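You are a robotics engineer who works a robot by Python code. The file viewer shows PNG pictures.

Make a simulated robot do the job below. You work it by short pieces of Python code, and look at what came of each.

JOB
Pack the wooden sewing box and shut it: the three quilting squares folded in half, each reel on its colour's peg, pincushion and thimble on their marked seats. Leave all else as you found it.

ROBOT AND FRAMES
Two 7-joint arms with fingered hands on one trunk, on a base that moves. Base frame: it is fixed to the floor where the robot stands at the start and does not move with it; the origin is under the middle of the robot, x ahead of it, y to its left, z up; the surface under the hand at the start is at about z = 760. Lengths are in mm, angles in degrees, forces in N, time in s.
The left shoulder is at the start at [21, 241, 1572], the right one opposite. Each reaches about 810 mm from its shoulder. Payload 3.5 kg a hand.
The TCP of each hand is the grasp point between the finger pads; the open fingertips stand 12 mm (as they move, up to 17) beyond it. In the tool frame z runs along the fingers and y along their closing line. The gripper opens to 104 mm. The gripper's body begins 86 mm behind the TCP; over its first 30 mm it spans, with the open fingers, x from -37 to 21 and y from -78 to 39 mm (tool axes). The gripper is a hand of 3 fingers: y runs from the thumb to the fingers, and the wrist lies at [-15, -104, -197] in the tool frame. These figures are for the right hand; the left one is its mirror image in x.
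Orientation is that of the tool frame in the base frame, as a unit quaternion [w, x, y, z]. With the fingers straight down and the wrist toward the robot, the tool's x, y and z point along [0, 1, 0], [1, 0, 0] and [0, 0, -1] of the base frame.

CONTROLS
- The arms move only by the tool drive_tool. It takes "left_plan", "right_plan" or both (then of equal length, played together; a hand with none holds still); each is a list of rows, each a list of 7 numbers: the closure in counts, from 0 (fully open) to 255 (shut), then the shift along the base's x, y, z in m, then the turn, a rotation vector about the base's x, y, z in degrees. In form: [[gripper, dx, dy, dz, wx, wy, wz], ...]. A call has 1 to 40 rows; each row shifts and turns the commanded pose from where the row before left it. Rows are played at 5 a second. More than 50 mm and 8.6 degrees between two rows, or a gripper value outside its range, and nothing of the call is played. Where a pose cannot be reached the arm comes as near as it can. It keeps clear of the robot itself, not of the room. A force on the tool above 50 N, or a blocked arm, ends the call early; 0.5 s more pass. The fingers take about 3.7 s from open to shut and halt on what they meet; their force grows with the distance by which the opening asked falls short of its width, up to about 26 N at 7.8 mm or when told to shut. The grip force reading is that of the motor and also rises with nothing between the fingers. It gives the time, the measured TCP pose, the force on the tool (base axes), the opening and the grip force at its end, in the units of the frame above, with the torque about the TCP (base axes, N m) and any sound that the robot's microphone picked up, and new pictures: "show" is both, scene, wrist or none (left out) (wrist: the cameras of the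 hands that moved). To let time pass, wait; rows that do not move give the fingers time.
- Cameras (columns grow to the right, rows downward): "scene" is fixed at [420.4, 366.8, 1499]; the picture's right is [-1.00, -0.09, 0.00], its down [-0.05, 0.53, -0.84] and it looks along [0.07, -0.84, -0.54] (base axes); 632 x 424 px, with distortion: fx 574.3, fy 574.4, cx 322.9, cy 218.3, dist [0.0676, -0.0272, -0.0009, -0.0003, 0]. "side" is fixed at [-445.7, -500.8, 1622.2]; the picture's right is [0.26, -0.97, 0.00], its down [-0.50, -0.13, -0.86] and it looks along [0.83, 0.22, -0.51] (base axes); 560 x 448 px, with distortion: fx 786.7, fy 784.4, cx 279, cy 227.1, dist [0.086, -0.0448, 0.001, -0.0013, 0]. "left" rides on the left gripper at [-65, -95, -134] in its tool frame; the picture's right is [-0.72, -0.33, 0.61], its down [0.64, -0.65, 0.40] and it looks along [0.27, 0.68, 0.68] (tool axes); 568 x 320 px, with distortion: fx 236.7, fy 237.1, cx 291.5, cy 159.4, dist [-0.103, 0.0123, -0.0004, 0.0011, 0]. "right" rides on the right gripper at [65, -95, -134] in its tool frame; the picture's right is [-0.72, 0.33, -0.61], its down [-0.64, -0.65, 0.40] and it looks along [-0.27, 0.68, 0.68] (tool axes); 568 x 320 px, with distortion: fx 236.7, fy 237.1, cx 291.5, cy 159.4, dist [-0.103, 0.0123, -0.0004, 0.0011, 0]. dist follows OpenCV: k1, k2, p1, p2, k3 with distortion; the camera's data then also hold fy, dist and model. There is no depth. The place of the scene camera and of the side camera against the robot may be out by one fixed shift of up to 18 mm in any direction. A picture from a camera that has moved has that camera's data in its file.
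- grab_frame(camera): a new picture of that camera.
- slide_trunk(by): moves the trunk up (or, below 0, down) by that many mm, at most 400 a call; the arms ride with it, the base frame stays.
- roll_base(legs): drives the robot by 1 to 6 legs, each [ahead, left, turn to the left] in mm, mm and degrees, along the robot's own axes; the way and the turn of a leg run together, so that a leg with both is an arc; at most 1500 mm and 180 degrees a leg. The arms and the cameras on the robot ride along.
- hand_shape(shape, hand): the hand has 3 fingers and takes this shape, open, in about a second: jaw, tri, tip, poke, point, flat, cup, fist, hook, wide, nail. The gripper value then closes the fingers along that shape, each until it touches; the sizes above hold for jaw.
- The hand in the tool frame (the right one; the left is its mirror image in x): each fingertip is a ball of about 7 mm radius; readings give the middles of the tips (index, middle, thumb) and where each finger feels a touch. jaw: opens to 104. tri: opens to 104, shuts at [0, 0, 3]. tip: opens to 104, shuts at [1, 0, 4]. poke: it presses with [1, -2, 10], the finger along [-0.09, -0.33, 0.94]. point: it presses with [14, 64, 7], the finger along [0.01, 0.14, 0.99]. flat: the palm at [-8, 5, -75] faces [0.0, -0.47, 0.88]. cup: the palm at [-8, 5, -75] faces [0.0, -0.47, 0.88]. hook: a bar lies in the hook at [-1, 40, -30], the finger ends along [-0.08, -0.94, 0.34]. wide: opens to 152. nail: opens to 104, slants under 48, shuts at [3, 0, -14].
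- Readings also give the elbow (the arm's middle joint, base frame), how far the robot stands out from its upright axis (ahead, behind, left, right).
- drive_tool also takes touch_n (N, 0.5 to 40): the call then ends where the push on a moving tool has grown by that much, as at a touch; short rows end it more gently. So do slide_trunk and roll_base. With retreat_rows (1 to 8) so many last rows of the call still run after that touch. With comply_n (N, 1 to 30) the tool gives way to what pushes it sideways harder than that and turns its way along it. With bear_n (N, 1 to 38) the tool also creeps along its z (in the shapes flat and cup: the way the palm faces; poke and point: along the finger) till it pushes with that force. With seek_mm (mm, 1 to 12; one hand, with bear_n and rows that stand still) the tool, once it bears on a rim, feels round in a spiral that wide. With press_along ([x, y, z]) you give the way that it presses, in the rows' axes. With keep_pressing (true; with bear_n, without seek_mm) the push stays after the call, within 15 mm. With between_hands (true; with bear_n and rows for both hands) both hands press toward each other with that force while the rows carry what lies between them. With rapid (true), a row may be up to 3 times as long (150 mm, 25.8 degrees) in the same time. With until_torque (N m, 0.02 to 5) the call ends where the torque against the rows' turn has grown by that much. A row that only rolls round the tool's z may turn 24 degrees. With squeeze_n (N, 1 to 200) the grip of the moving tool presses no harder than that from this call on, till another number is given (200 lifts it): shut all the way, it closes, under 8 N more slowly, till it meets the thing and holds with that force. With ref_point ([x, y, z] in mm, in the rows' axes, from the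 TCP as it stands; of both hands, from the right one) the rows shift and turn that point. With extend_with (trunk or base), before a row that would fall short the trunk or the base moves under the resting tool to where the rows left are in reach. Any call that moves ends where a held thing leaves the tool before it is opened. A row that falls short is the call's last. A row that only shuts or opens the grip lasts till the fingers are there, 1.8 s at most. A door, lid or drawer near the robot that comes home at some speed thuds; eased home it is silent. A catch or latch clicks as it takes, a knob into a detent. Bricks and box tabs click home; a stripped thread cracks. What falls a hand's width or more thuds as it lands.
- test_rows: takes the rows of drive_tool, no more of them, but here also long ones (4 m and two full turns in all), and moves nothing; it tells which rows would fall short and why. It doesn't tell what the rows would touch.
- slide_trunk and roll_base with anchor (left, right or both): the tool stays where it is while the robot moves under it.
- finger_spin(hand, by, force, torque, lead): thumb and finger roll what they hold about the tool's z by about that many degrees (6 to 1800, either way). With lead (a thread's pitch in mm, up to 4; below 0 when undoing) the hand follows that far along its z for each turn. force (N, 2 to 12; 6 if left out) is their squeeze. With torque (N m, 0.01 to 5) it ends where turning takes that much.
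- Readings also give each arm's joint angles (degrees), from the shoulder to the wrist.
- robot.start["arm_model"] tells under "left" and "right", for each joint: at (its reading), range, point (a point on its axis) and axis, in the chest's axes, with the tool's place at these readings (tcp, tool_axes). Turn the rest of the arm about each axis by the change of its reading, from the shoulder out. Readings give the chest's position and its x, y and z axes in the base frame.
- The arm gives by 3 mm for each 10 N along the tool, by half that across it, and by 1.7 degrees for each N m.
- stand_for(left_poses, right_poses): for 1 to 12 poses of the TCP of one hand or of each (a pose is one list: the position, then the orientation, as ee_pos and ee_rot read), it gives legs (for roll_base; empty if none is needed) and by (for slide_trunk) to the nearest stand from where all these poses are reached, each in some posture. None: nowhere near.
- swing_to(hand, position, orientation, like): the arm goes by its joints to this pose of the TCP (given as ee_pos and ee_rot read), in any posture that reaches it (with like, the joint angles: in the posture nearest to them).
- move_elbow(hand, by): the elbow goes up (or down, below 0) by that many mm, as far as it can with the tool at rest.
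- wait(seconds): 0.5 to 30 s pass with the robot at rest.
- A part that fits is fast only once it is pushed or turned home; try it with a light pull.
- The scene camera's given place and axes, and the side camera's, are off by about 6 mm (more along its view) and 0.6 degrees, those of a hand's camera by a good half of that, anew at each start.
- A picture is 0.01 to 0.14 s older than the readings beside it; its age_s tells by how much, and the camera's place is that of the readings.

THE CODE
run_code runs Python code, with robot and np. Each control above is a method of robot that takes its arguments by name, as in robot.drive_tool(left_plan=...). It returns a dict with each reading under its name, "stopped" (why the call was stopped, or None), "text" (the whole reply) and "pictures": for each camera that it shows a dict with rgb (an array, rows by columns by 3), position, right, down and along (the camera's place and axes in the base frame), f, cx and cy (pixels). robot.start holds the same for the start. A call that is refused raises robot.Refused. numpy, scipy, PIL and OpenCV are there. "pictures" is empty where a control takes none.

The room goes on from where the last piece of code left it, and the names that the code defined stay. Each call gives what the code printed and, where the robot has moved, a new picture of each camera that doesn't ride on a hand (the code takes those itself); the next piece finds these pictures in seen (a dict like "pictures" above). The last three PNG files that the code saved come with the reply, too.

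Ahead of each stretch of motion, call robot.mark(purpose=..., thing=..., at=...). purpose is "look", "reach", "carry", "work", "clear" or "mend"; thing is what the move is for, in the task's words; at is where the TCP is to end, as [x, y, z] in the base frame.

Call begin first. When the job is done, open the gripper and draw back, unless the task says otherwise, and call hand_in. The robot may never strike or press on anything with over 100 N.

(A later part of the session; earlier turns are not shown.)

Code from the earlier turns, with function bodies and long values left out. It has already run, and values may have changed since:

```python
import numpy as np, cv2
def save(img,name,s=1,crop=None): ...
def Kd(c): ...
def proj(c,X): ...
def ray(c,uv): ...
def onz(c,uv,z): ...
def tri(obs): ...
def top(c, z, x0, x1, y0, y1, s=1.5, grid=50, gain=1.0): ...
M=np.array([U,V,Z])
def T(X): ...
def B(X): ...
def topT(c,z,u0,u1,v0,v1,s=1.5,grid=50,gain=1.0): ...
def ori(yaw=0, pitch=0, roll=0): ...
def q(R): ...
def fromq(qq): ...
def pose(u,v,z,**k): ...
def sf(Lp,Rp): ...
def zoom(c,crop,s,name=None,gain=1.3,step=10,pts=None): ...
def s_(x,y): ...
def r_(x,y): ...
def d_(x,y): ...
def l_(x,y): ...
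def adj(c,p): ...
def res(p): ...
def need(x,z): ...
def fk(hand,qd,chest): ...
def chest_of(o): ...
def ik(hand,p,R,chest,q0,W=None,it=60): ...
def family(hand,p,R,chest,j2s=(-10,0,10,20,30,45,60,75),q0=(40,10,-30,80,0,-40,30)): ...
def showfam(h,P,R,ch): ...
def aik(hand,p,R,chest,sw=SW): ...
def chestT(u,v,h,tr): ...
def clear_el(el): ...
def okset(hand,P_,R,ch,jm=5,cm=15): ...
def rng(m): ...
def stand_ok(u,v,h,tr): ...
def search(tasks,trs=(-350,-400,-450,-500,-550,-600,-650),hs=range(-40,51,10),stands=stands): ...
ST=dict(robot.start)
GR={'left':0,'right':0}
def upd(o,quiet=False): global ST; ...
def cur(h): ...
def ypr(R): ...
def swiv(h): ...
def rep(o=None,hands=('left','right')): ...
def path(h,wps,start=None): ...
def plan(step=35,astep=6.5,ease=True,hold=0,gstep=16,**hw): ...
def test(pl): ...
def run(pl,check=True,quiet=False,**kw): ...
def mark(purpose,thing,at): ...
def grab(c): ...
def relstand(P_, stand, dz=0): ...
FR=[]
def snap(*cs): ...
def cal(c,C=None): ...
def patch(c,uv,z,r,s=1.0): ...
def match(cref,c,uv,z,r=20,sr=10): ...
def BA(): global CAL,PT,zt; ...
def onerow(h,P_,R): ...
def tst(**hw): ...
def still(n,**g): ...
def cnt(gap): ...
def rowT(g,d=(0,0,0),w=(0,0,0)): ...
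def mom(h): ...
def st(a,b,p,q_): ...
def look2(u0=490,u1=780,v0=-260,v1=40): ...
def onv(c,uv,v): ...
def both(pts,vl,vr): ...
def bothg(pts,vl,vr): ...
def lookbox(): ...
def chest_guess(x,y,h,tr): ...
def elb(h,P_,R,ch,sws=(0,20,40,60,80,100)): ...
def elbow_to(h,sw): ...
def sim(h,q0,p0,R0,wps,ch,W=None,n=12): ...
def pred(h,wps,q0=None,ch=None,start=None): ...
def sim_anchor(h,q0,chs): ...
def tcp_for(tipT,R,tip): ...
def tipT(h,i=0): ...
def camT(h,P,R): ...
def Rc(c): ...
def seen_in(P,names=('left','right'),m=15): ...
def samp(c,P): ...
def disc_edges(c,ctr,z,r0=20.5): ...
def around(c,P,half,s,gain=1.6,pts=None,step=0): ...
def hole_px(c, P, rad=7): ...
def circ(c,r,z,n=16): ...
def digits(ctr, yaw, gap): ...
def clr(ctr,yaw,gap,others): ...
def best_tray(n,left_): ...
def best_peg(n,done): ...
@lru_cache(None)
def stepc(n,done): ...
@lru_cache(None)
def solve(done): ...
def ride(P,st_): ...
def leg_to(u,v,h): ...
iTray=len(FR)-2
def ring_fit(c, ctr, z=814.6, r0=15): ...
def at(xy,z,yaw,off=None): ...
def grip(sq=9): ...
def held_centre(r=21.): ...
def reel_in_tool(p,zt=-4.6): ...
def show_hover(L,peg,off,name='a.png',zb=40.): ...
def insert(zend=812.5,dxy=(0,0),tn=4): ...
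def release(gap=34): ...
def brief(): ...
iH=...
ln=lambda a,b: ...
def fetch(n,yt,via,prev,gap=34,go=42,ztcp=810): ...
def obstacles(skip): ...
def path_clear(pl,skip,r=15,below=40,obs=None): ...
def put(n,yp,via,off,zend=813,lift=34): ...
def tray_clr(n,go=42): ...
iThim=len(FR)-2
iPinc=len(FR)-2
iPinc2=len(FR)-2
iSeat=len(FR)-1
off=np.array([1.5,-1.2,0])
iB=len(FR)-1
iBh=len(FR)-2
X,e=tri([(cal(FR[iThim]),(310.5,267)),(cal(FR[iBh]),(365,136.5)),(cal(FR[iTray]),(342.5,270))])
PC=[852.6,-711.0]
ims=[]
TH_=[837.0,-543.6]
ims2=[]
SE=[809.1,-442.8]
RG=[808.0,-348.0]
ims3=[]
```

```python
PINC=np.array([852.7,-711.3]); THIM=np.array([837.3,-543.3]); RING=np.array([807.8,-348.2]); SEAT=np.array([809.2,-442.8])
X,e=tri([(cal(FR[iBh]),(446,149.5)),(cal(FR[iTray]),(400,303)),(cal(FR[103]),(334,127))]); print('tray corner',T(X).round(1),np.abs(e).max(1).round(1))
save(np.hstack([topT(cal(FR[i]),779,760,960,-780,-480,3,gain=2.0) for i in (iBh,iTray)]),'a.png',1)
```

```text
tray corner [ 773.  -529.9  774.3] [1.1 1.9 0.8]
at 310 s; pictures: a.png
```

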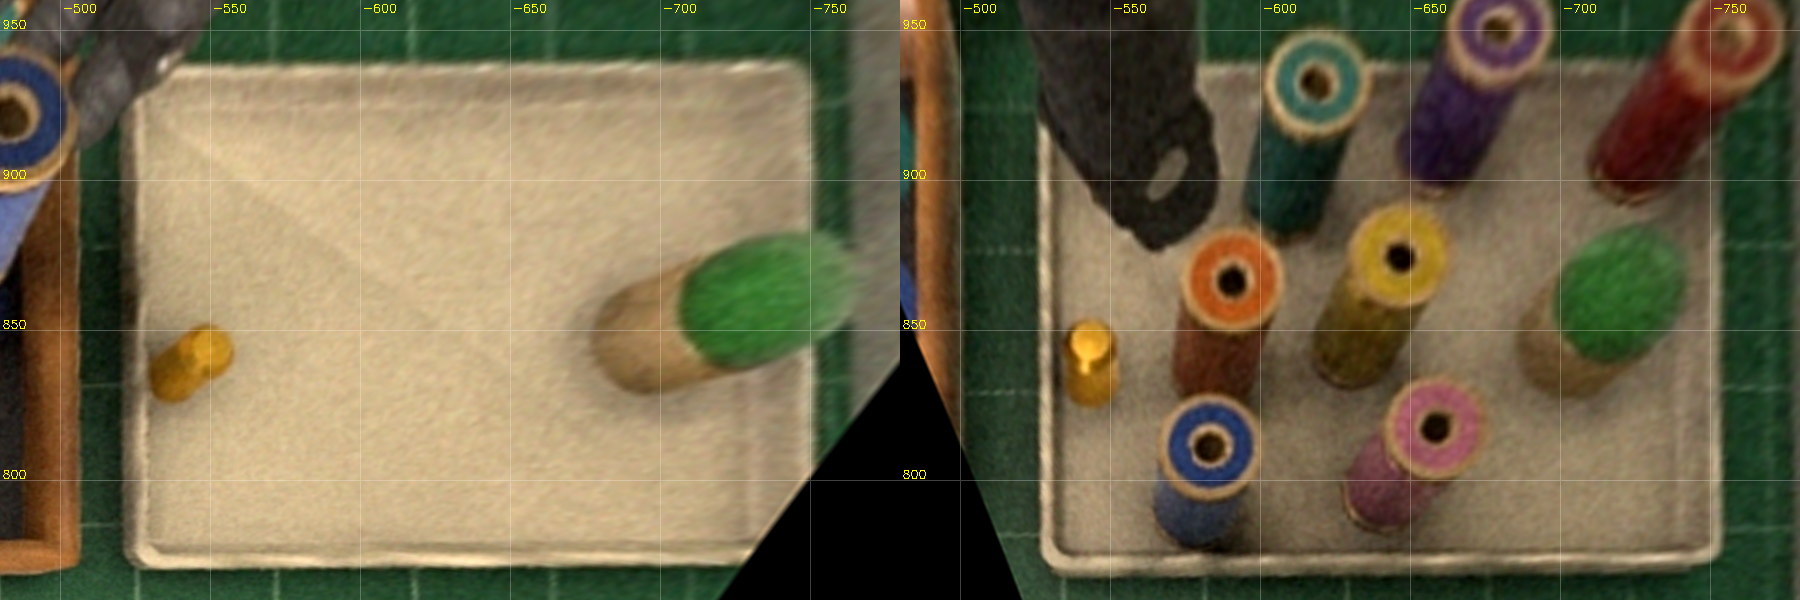

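```python
p0=T(cur('left')[0]); mark('clear','blue reel',p0+[0,0,22]); release(32); brief(); g0=GR['left']; G=cnt(51)
OFF=np.array([1.5,-1.0,0])
w=[(p0+[0,0,20],ori(yaw=-53),g0),(np.array([860,-500,846.]),ori(yaw=-52),cnt(38)),(np.array([853,-670,846.]),ori(yaw=-46),G),(*at(PINC,822,-45),G),(*at(PINC,789,-45),G)]
mark('reach','pincushion',w[-1][0])
run(plan(left=w,step=[14,28,40,24,13]),quiet=True); brief()
L1=snap('left')
run(dict(left_plan=[rowT(255)]),check=False,quiet=True); brief(); print(ST['left_fingertips'])
L2=snap('left')
save(np.hstack([zoom(cal(p),(230,120,380,290),5,gain=2.2,pts=proj(cal(p),np.array(circ(PINC,20,790)+circ(PINC,20,770))@M)) for p in (L1,L2)]),'a.png',1)
```

```text
t 311.5 None [ 862.  -465.9  813.4] [-53.1  -0.2   0. ] F [0.2 0.5 0.9] gap 32.2 gf 0.1 elbow [ 643. -194. 1143.] q [ 35.  96. -52.  95.  93. -24.   1.]
  t 314.4 None [ 852.3 -712.9  788.4] [-44.9  -0.   -0.2] F [0.1 0.5 0.8] gap 49.7 gf 0.0 elbow [ 667. -377.  995.] q [ 59.  48. -47.  75.  45. -57.  29.]
  t 315.9 None [ 852.3 -712.8  788.5] [-44.9  -0.   -0.2] F [0.2 0.6 1.4] gap 30.8 gf 8.8 elbow [ 667. -376.  995.] q [ 58.  48. -47.  76.  45. -57.  29.]
[[-5.9, 23.3, 3.9], [11.3, 22.2, 3.5], [-0.2, -26.5, 2.5]]
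at 316 s; pictures: scene, side, a.png
```

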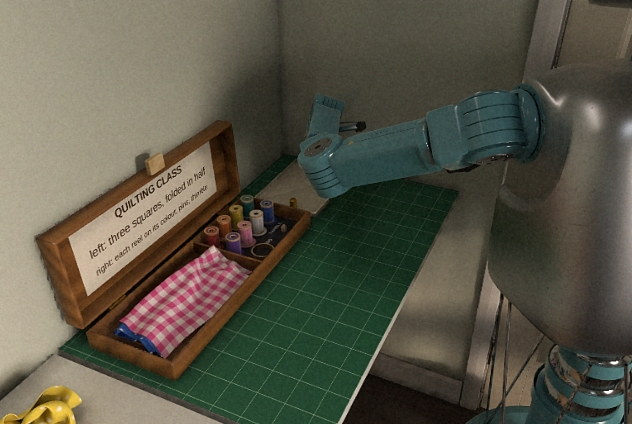

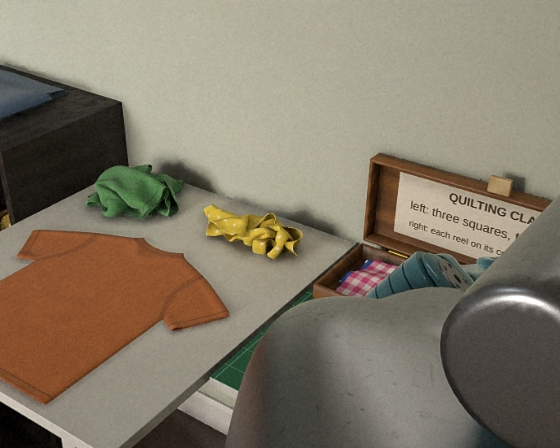

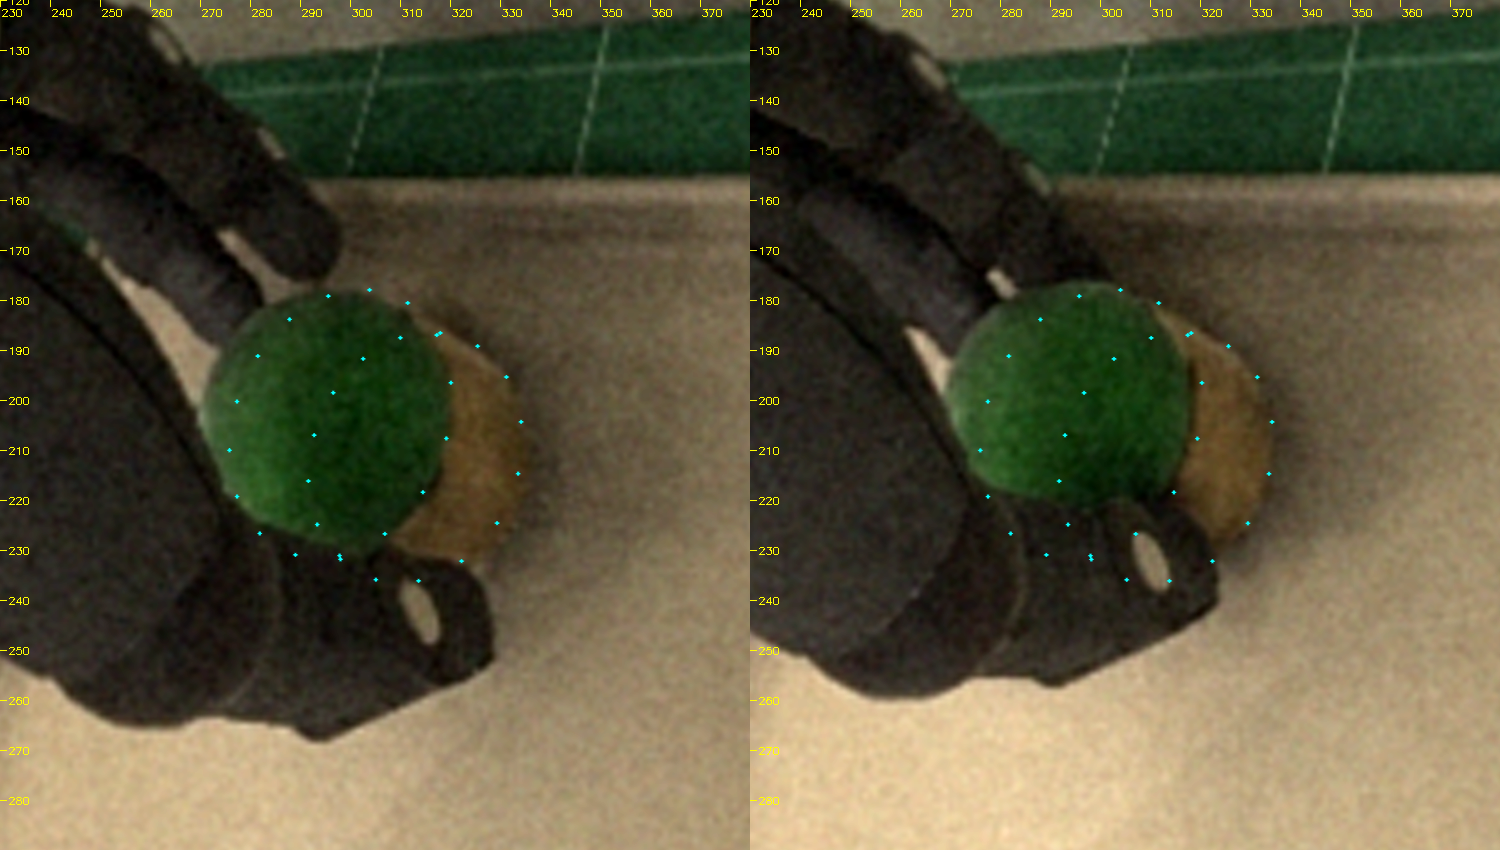

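```python
off=np.array([1.3,0.2,0]); p0=T(cur('left')[0]); yp=-70
w=[(p0+[0,0,18],ori(yaw=-45)),(np.array([838,-670,838.]),ori(yaw=-48)),(np.array([808,-520,848.]),ori(yaw=-60)),(np.array([806,-375,840.]),ori(yaw=-69)),at(RING,818,yp,off),at(RING,802.5,yp,off)]
mark('carry','pincushion',at(RING,791.5,yp,off)[0])
pl=plan(left=w,step=[14,28,40,38,20,10]); print(len(pl['left_plan'])); pred('left',w)
run(pl,quiet=True); brief()
L=snap('left')
def show_cyl(L,ctr,off,R_,zs,tgt,name='a.png',gain=1.8):
    c=cal(L); P,R=cur('left'); a=np.radians(np.arange(0,360,15))
    pts=[P+R.apply([off[0]+r*np.cos(t),off[1]+r*np.sin(t),z]) for t in a for r,z in zip(R_,zs)]
    im=zoom(c,(255,160,365,265),9,gain=gain,pts=proj(c,np.array(pts)))
    for u_ in proj(c,np.array(tgt)@M): cv2.circle(im,(int((u_[0]-255)*9),int((u_[1]-160)*9)),2,(255,0,255),-1)
    save(im,name,1)
show_cyl(L,RING,off,(20,20),(-1.5,18.5),circ(RING,21.6,780.5,24)+circ(RING,24.7,780.5,24))
```

```text
16
left elbow end [ 588. -137. 1166.] min v -376.3 min z 995.9 q end [ 69. 110. -96.  97. 144. -28. -70.] joint margin [101.  35.  51.  36.  20.  53. 102.] err 0.0
  t 319.5 None [ 806.5 -348.2  803.1] [-69.9  -0.2   0.1] F [0.5 0.2 0.5] gap 31.7 gf 9.0 elbow [ 587. -136. 1165.] q [ 69. 110. -96.  97. 142. -28. -69.]
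at 320 s; pictures: scene, side, a.png
```

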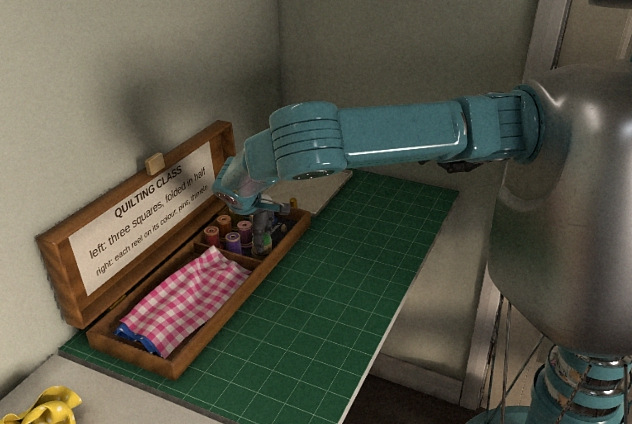

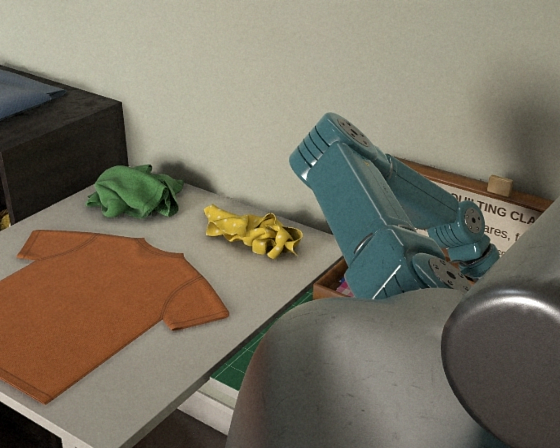

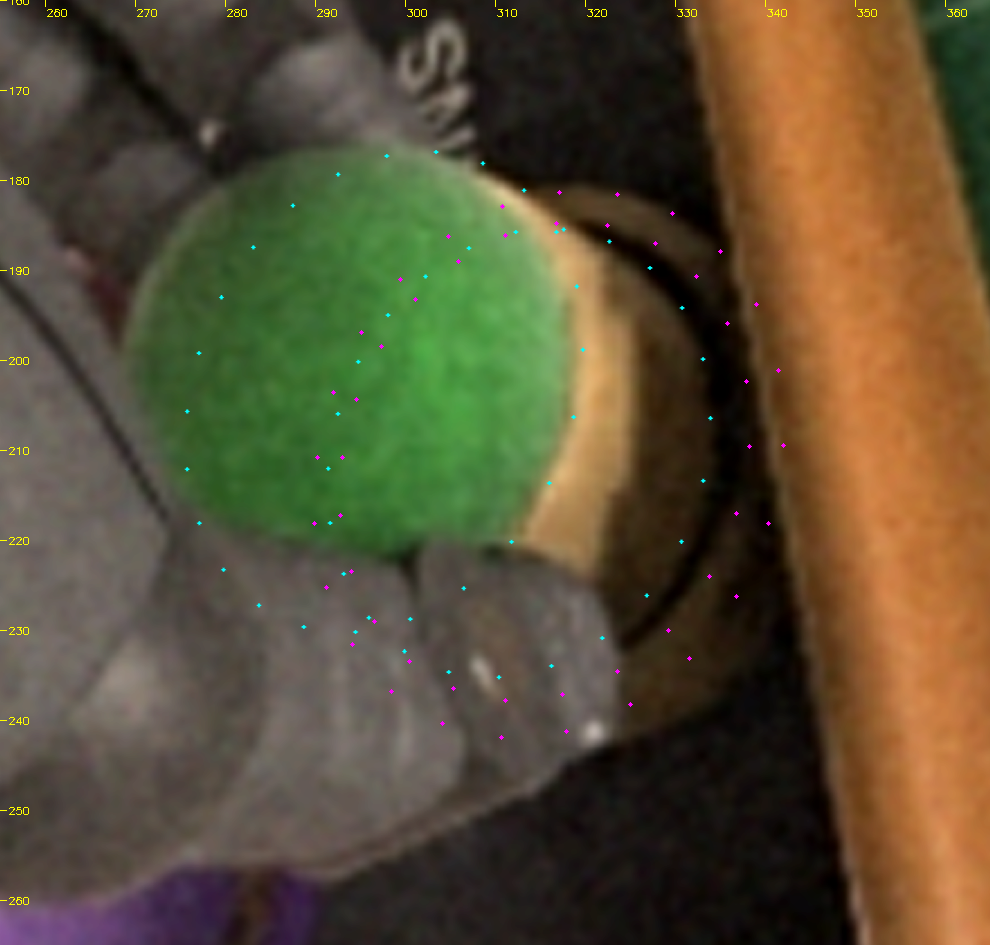

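```python
p=T(cur('left')[0]); d=791.3-p[2]
run(dict(left_plan=[rowT(255,(0.15,-0.15,d/4))]*4),touch_n=3.5,quiet=True); brief()
L=snap('left'); show_cyl(L,RING,off,(20,20),(-1.5,18.5),circ(RING,21.6,780.5,24)+circ(RING,24.7,780.5,24),gain=2.2)
```

```text
t 320.7 None [ 807.  -349.4  791.3] [-70.    0.2   0.1] F [0.2 0.1 1. ] gap 31.7 gf 8.7 elbow [ 590. -138. 1158.] q [  71.  109. -100.   96.  144.  -27.  -72.]
at 321 s; pictures: scene, side, a.png
```

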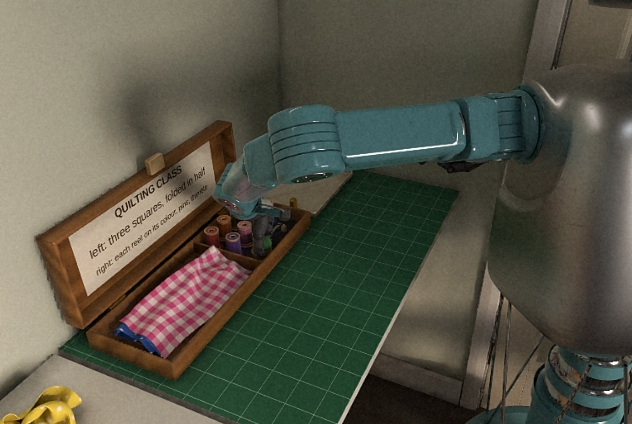

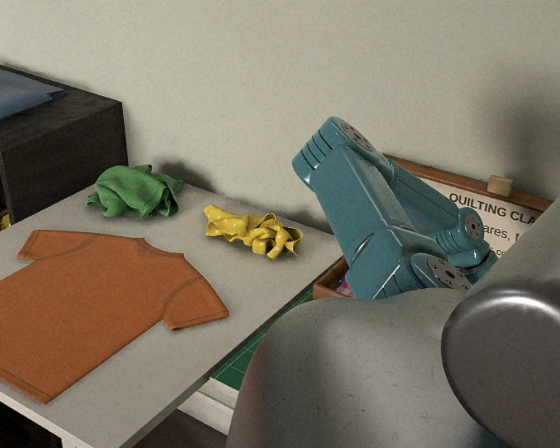

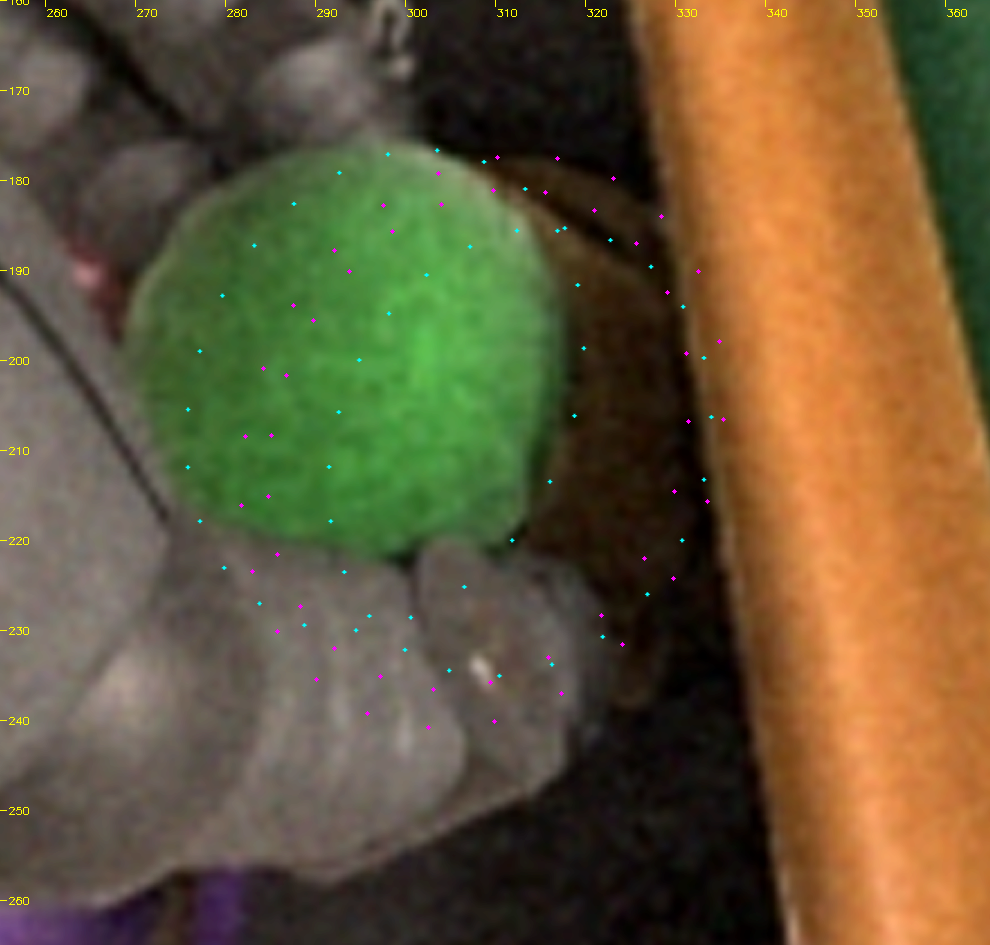

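```python
p0=T(cur('left')[0]); mark('clear','pincushion',p0+[0,0,38]); release(45); brief(); g0=GR['left']; G=cnt(28)
OFF=np.array([2.0,-0.3,0]); yt=-20
w=[(p0+[0,0,34],ori(yaw=-70),g0),(np.array([805,-385,842.]),ori(yaw=-62),cnt(41)),(np.array([815,-500,842.]),ori(yaw=-35),cnt(31)),(*at(THIM+[-1,0],818,yt),G),(*at(THIM,788.3,yt),G)]
mark('reach','thimble',w[-1][0]); pred('left',w)
run(plan(left=w,step=[16,26,36,24,11]),quiet=True); brief(); print(ST['left_fingertips'])
L1=snap('left')
run(dict(left_plan=[rowT(255)]),check=False,quiet=True,squeeze_n=6); brief(); print(ST['left_fingertips'])
L2=snap('left')
save(np.hstack([zoom(cal(p),(260,160,350,260),8,gain=2.2,pts=proj(cal(p),np.array(circ(THIM,9.1,770,12)+circ(THIM,5.8,792.5,10))@M)) for p in (L1,L2)]),'a.png',1)
```

```text
t 321.9 None [ 806.9 -349.1  791.3] [-69.9   0.2   0.1] F [0.  0.2 1. ] gap 43.6 gf 0.1 elbow [ 590. -138. 1158.] q [  71.  109. -100.   96.  144.  -27.  -72.]
left elbow end [ 670. -437. 1231.] min v -437.4 min z 1159.8 q end [-47. 146. -21. 107. 163.  25.  16.] joint margin [ 19.   1.  48.  29.   1.  84. 101.] err 60.6
NOT RUN: left hand would fall short: row 10, 11 (row 10: joint 2, 5 at its end (1 is at the shoulder); short by 19.0 mm and 4.0 degrees; another posture of the arm reaches the last pose; with extend_with the robot looks for a place from which the rows are in reach)
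left fingertips at the last pose, as now bent (base frame): [[615.0, -826.0, 784.0], [626.0, -812.0, 784.0], [572.0, -782.0, 785.0]]
Traceback (most recent call last):
  File "code152", line 5, in <module>
    run(plan(left=w,step=[16,26,36,24,11]),quiet=True); brief(); print(ST['left_fingertips'])
    ~~~^^^^^^^^^^^^^^^^^^^^^^^^^^^^^^^^^^^^^^^^^^^^^^^
  File "code12", line 56, in run
    if 'every row is in reach' not in t: print('NOT RUN:',t); raise RuntimeError('reach')
                                                              ^^^^^^^^^^^^^^^^^^^^^^^^^^^
RuntimeError: reach
at 322 s; pictures: scene, side
```

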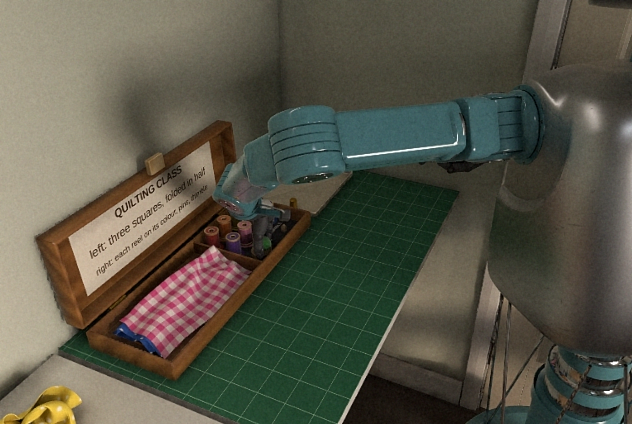

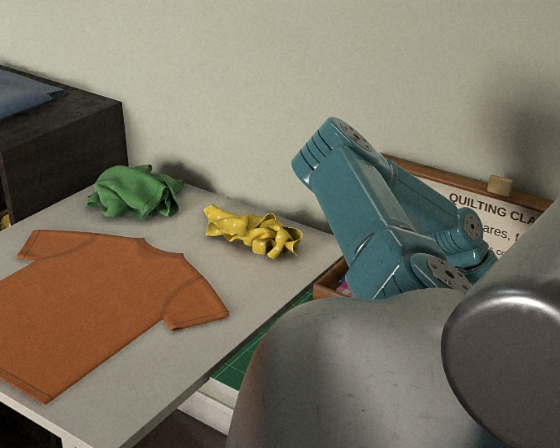

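```python
cands=[]
for y1,y2,y3,yt in ((-70,-62,-42,-25),(-72,-68,-50,-25),(-70,-66,-45,-28)):
    w=[(p0+[0,0,34],ori(yaw=-70),g0),(np.array([812,-390,842.]),ori(yaw=y1),cnt(41)),(np.array([826,-490,842.]),ori(yaw=y2),cnt(33)),(np.array([836,-540,832.]),ori(yaw=y3),cnt(29)),(*at(THIM,812,yt),G),(*at(THIM,788.6,yt),G)]
    pred('left',w); pl=plan(left=w,step=[16,26,36,26,16,11]); print(len(pl['left_plan']),test(pl)[:120]); cands.append((w,pl,yt))
    oo=sim('left',ST['left_joint angles'],*cur('left'),[(B(a[0]),a[1]) for a in w],chest_of(ST))
    for x in oo[11::12]: print('   ',x[0].round(),x[1].round(),round(x[2],1))
```

```text
left elbow end [ 662. -235. 1070.] min v -235.1 min z 1070.5 q end [ 43.  80. -52. 105.  40. -55.  68.] joint margin [ 99.  34.  48.  37.  20.  58. 101.] err 0.0
16 every row is in reach
left fingertips at the last pose, as now bent (base frame): [[612.0, -827.0, 784.0], [625.0, -815.
    [ 68. 113. -92.  99. 141. -31. -66.] [ 580. -133. 1175.] 0.0
    [ 61. 110. -81. 101. 133. -29. -53.] [ 594. -146. 1180.] 0.0
    [ 44.  99. -56. 103.  95. -29.  -5.] [ 636. -187. 1153.] 0.0
    [ 45.  87. -51. 106.  58. -44.  43.] [ 656. -214. 1106.] 0.0
    [ 45.  81. -51. 107.  43. -57.  67.] [ 662. -231. 1081.] 0.0
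    [ 43.  80. -52. 105.  40. -55.  68.] [ 662. -235. 1070.] 0.0
left elbow end [ 664. -236. 1076.] min v -236.4 min z 1076.0 q end [ 49.  80. -59. 105.  41. -54.  69.] joint margin [ 99.  34.  48.  37.  20.  59. 101.] err 0.0
17 every row is in reach
left fingertips at the last pose, as now bent (base frame): [[612.0, -828.0, 784.0], [625.0, -815.
    [ 68. 113. -92.  99. 141. -31. -66.] [ 580. -133. 1175.] 0.0
    [ 62. 110. -82. 100. 134. -31. -56.] [ 595. -145. 1177.] 0.0
    [ 51.  97. -62. 100. 104. -32. -19.] [ 637. -186. 1145.] 0.0
    [ 52.  88. -58. 103.  67. -39.  28.] [ 655. -213. 1110.] 0.0
    [ 51.  82. -57. 107.  44. -56.  68.] [ 663. -232. 1085.] 0.0
    [ 49.  80. -59. 105.  41. -54.  69.] [ 664. -236. 1076.] 0.0
left elbow end [ 662. -233. 1076.] min v -233.4 min z 1075.9 q end [ 46.  81. -55. 105.  42. -52.  65.] joint margin [ 99.  34.  48.  37.  20.  61. 101.] err 0.0
16 every row is in reach
left fingertips at the last pose, as now bent (base frame): [[611.0, -828.0, 784.0], [625.0, -816.
    [ 68. 113. -92.  99. 141. -31. -66.] [ 580. -133. 1175.] 0.0
    [ 61. 110. -81. 101. 133. -29. -53.] [ 594. -146. 1180.] 0.0
    [ 48.  98. -59. 101. 102. -30. -15.] [ 637. -187. 1148.] 0.0
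    [ 48.  88. -54. 105.  61. -42.  38.] [ 656. -214. 1108.] 0.0
    [ 48.  82. -54. 107.  45. -54.  64.] [ 661. -229. 1086.] 0.0
    [ 46.  81. -55. 105.  42. -52.  65.] [ 662. -233. 1076.] 0.0
at 322 s; pictures: scene, side
```

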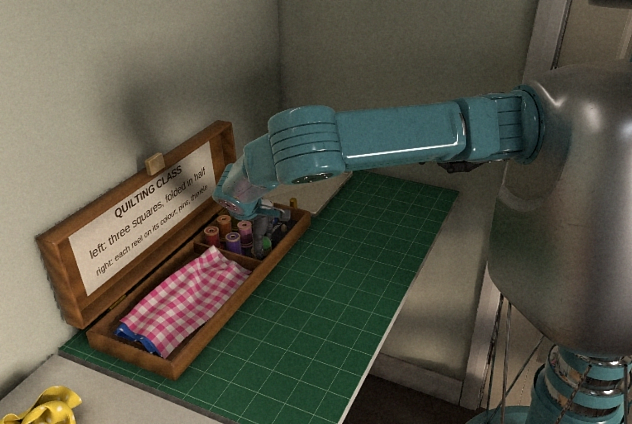

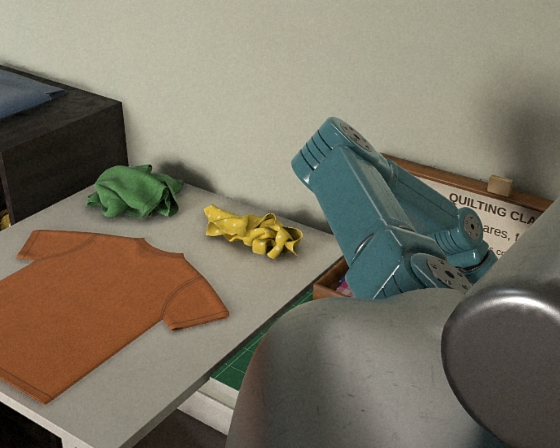

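```python
w,pl,yt=cands[1]
mark('reach','thimble',w[-1][0])
run(pl,quiet=True); brief(); print(ST['left_fingertips'])
L1=snap('left')
run(dict(left_plan=[rowT(255)]),check=False,quiet=True,squeeze_n=6); brief(); print(ST['left_fingertips'])
L2=snap('left')
save(np.hstack([zoom(cal(p),(260,160,350,260),8,gain=2.2,pts=proj(cal(p),np.array(circ(THIM,9.1,770,12)+circ(THIM,5.8,792.5,10))@M)) for p in (L1,L2)]),'a.png',1)
```

```text
t 325.8 None [ 836.9 -545.7  788.5] [-25.   -0.2  -0.3] F [-0.2 -0.1  0.5] gap 31.1 gf 0.1 elbow [ 663. -237. 1074.] q [ 47.  80. -56. 105.  41. -54.  69.]
[[-5.8, 21.9, 3.3], [10.7, 22.4, 3.2], [-0.5, -22.5, 3.4]]
  t 327.6 None [ 837.  -545.8  788.5] [-25.   -0.1  -0.3] F [ 0.1 -0.2  0.8] gap 12.4 gf 5.8 elbow [ 663. -236. 1074.] q [ 47.  80. -56. 105.  41. -54.  69.]
[[-5.8, 11.9, 4.2], [10.7, 10.7, 4.5], [0.0, -13.9, 3.7]]
at 328 s; pictures: scene, side, a.png
```

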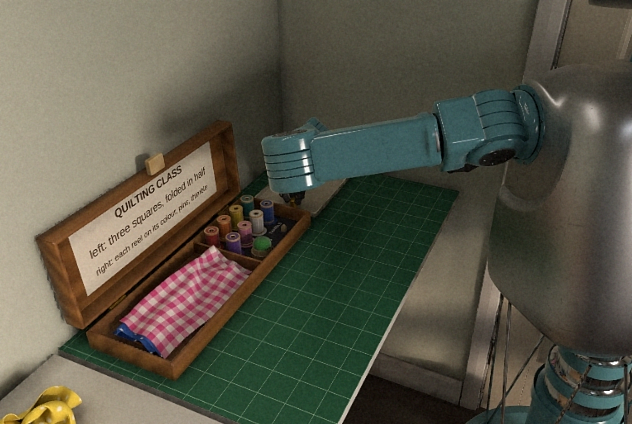

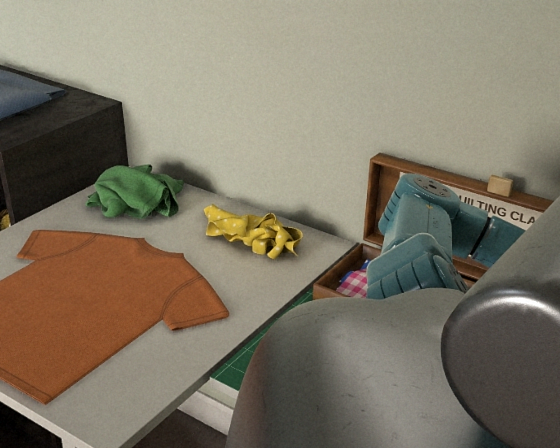

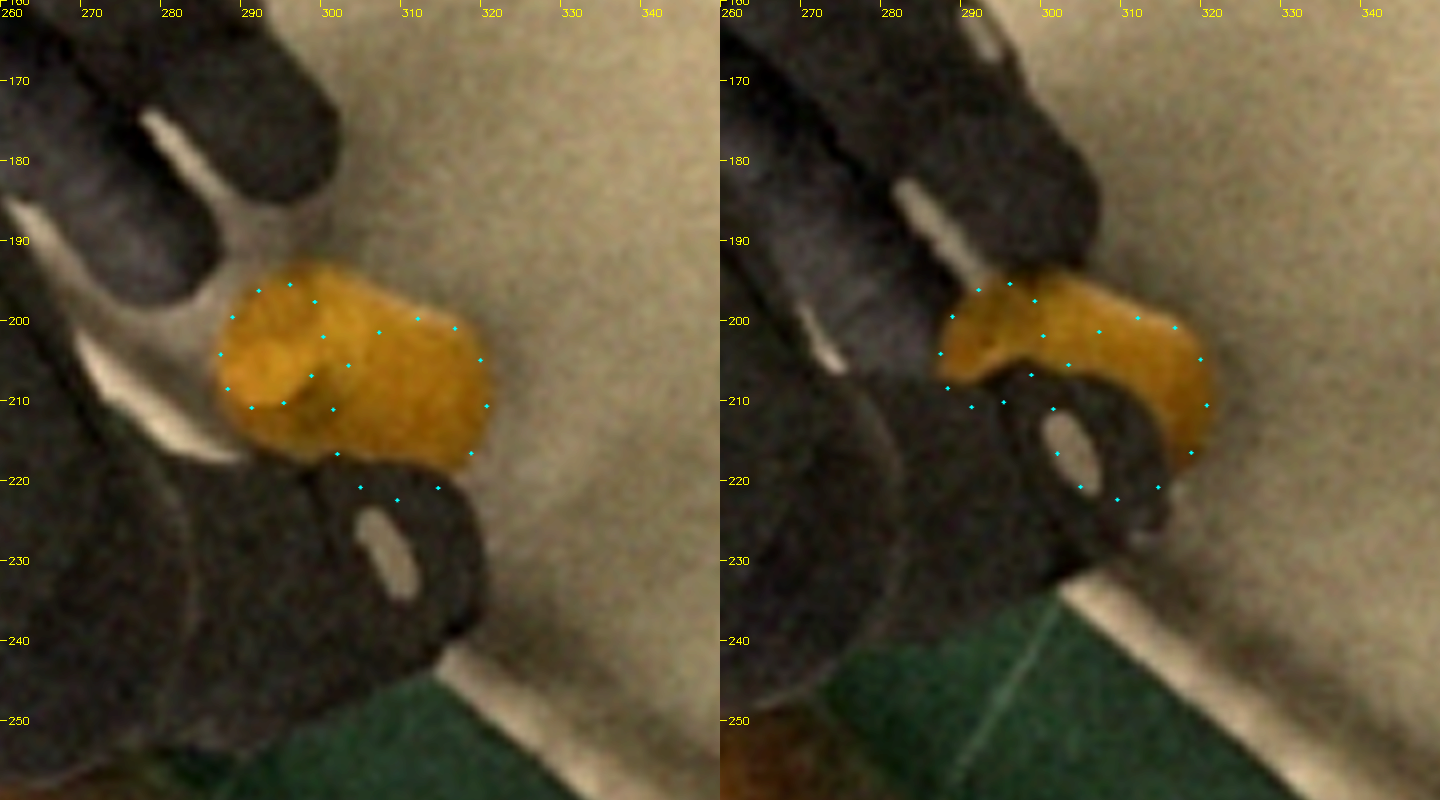

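```python
P,R=cur('left'); off=R.inv().apply(B([*THIM,0])-P)*[1,1,0]+[-.5,0,0]; print(off)
p0=T(P); yp=-66
w=[(p0+[0,0,20],ori(yaw=-26)),(np.array([831,-532,831.]),ori(yaw=-46)),(np.array([815,-480,836.]),ori(yaw=-63)),at(SEAT+[0,-3],824,yp,off),at(SEAT,809.5,yp,off)]
mark('carry','thimble',at(SEAT,790.5,yp,off)[0])
pl=plan(left=w,step=[12,22,28,22,10]); print(len(pl['left_plan'])); pred('left',w)
run(pl,quiet=True); brief()
L=snap('left'); show_cyl(L,SEAT,off,(5.8,9.1),(-4,18.5),circ(SEAT,6.2,771.6,16)+[[*SEAT,786.6]],gain=2.4)
```

```text
[6.24708855 0.96970034 0.        ]
12
left elbow end [ 622. -171. 1166.] min v -235.7 min z 1074.8 q end [ 49. 104. -72. 105. 112. -19. -27.] joint margin [112.  42.  75.  37.  52.  60. 103.] err 0.0
  t 330.4 None [ 803.  -444.2  809.3] [-66.  -0.   0.] F [ 0.3 -0.2  0.4] gap 12.4 gf 5.6 elbow [ 622. -172. 1168.] q [ 48. 104. -71. 105. 113. -19. -27.]
at 330 s; pictures: scene, side, a.png
```

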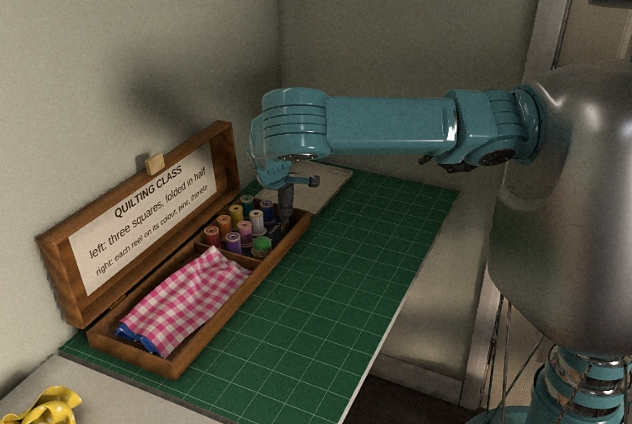

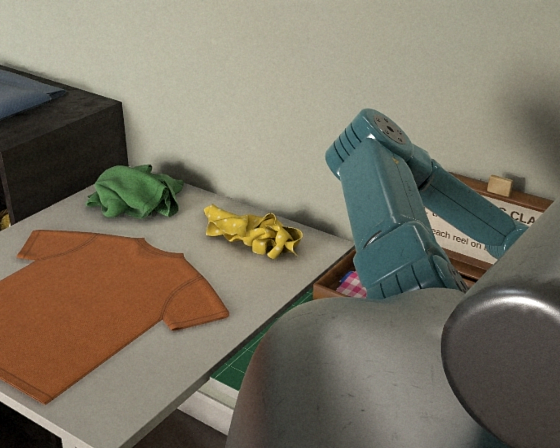

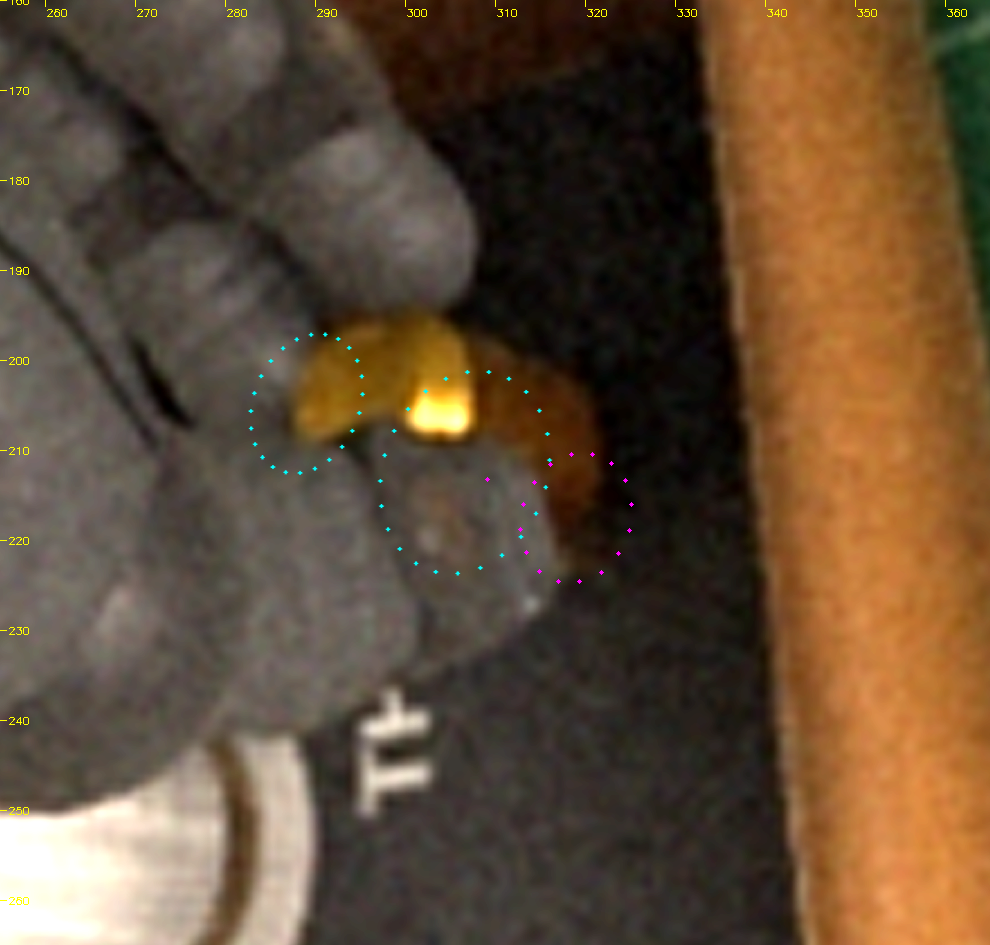

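```python
off=np.array([1.6,-0.6,0])
show_cyl(L,SEAT,off,(5.8,9.1),(-4,18.5),circ(SEAT,6.2,771.6,16)+[[*SEAT,786.6]],gain=3)
print(at(SEAT,790.5,yp,off)[0],T(cur('left')[0]))
```

```text
[ 808.  -444.   790.5] [ 803.  -444.2  809.3]
at 330 s; pictures: a.png
```

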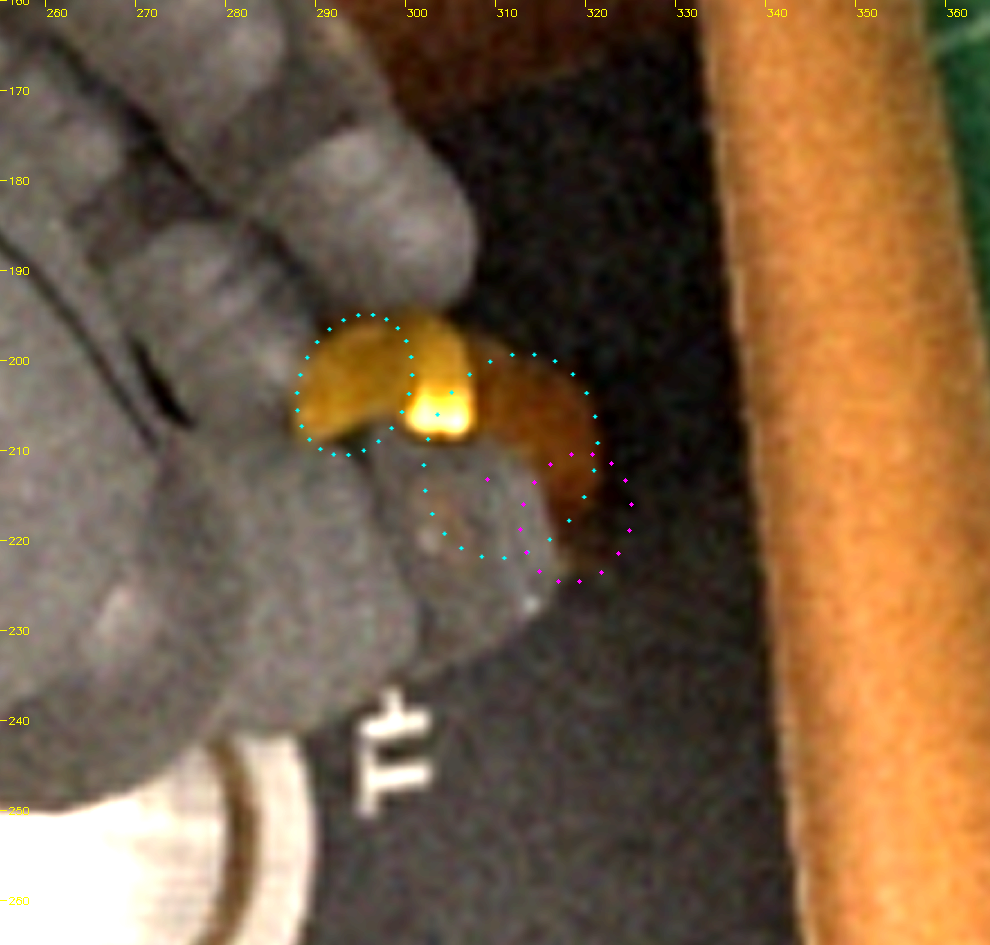

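```python
mark('carry','thimble',[808,-444,790.5])
rows=[rowT(255,(3.2,0.2,-1)),rowT(255,(1.7,0.1,-2.3))]+[rowT(255,(0,0,-3.85))]*4
run(dict(left_plan=rows),touch_n=3,quiet=True); brief()
L=snap('left'); show_cyl(L,SEAT,off,(5.8,9.1),(-4,18.5),circ(SEAT,6.2,771.6,16)+[[*SEAT,786.6]],gain=3)
```

```text
t 331.2 stopped in row 3 (left hand): the held thing left the tool; the commanded pose is now the measured one [ 808.4 -444.   804.6] [-66.  -0.   0.] F [0.  0.  0.6] gap 4.3 gf 0.1 elbow [ 625. -173. 1162.] q [ 48. 102. -72. 103. 114. -19. -29.]
at 331 s; pictures: scene, side, a.png
```

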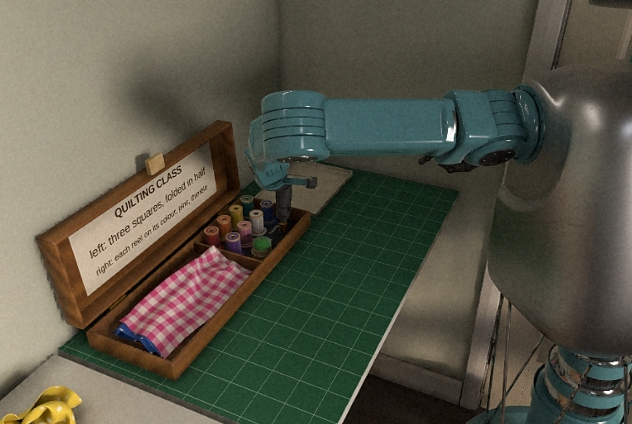

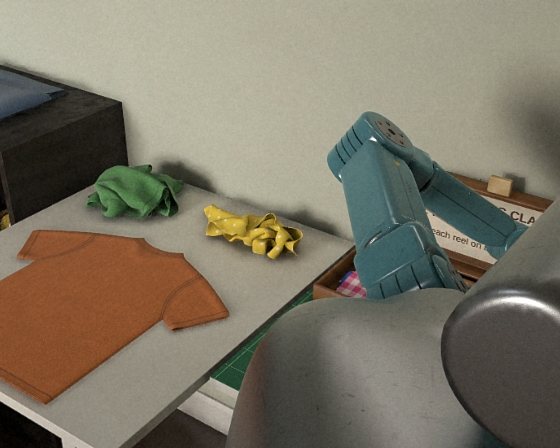

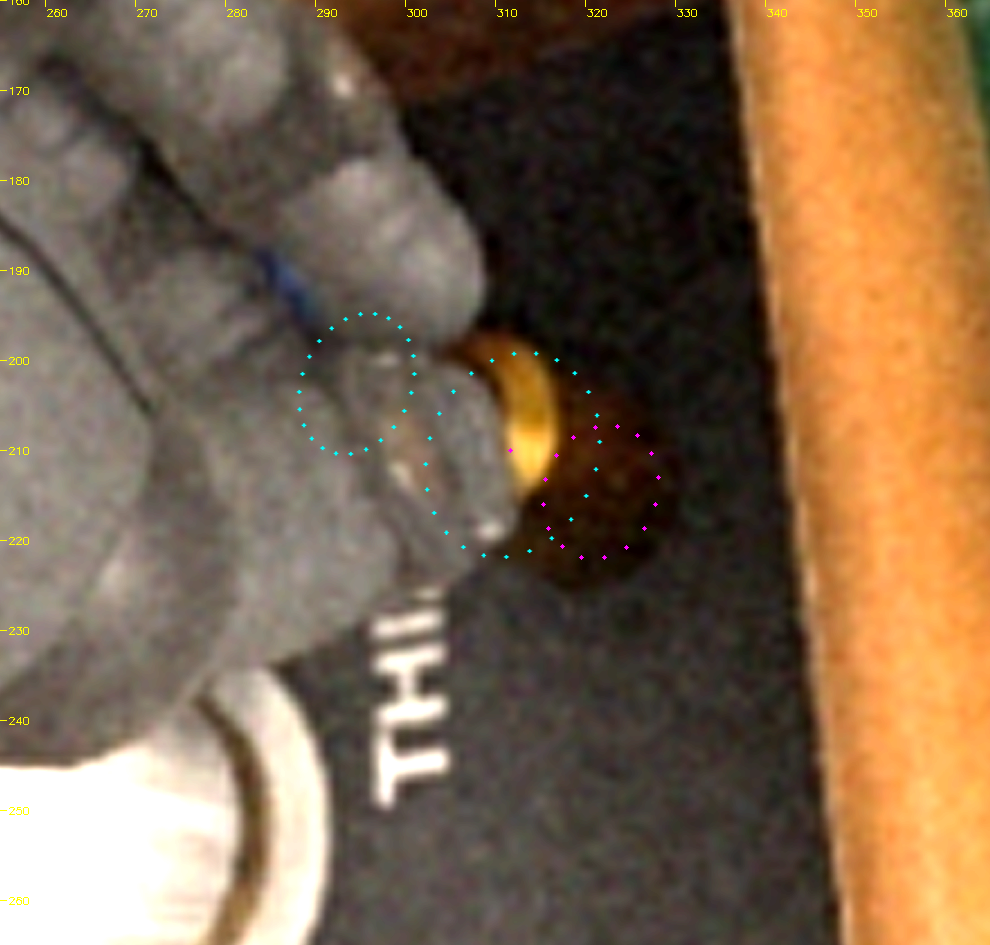

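```python
GR['left']=cnt(4.3); p0=T(cur('left')[0])
mark('clear','thimble',[812,-425,865])
w=[(p0+[0,0,14],ori(yaw=-66),cnt(10)),(p0+[14,10,62],ori(yaw=-62),cnt(26))]
run(plan(left=w,step=[10,22]),quiet=True); brief()
L,sc=snap('left','scene'); c=cal(L)
a=around(c,[*SEAT,783],26,12,gain=2.6,pts=circ(SEAT,9.1,771.7,12)+circ(SEAT,5.8,794.2,10))
save(a,'a.png',1); save(L['rgb'],'b.png',2); save(zoom(sc,(195,180,320,275),8,gain=1.7),'c.png',1)
```

```text
t 332.8 None [ 822.3 -434.2  866.5] [-62.  -0.   0.] F [0.1 0.  0. ] gap 28.1 gf 0.0 elbow [ 608. -161. 1191.] q [ 50. 109. -66. 105. 114. -26. -23.]
at 333 s; pictures: scene, side, a.png, b.png, c.png
```

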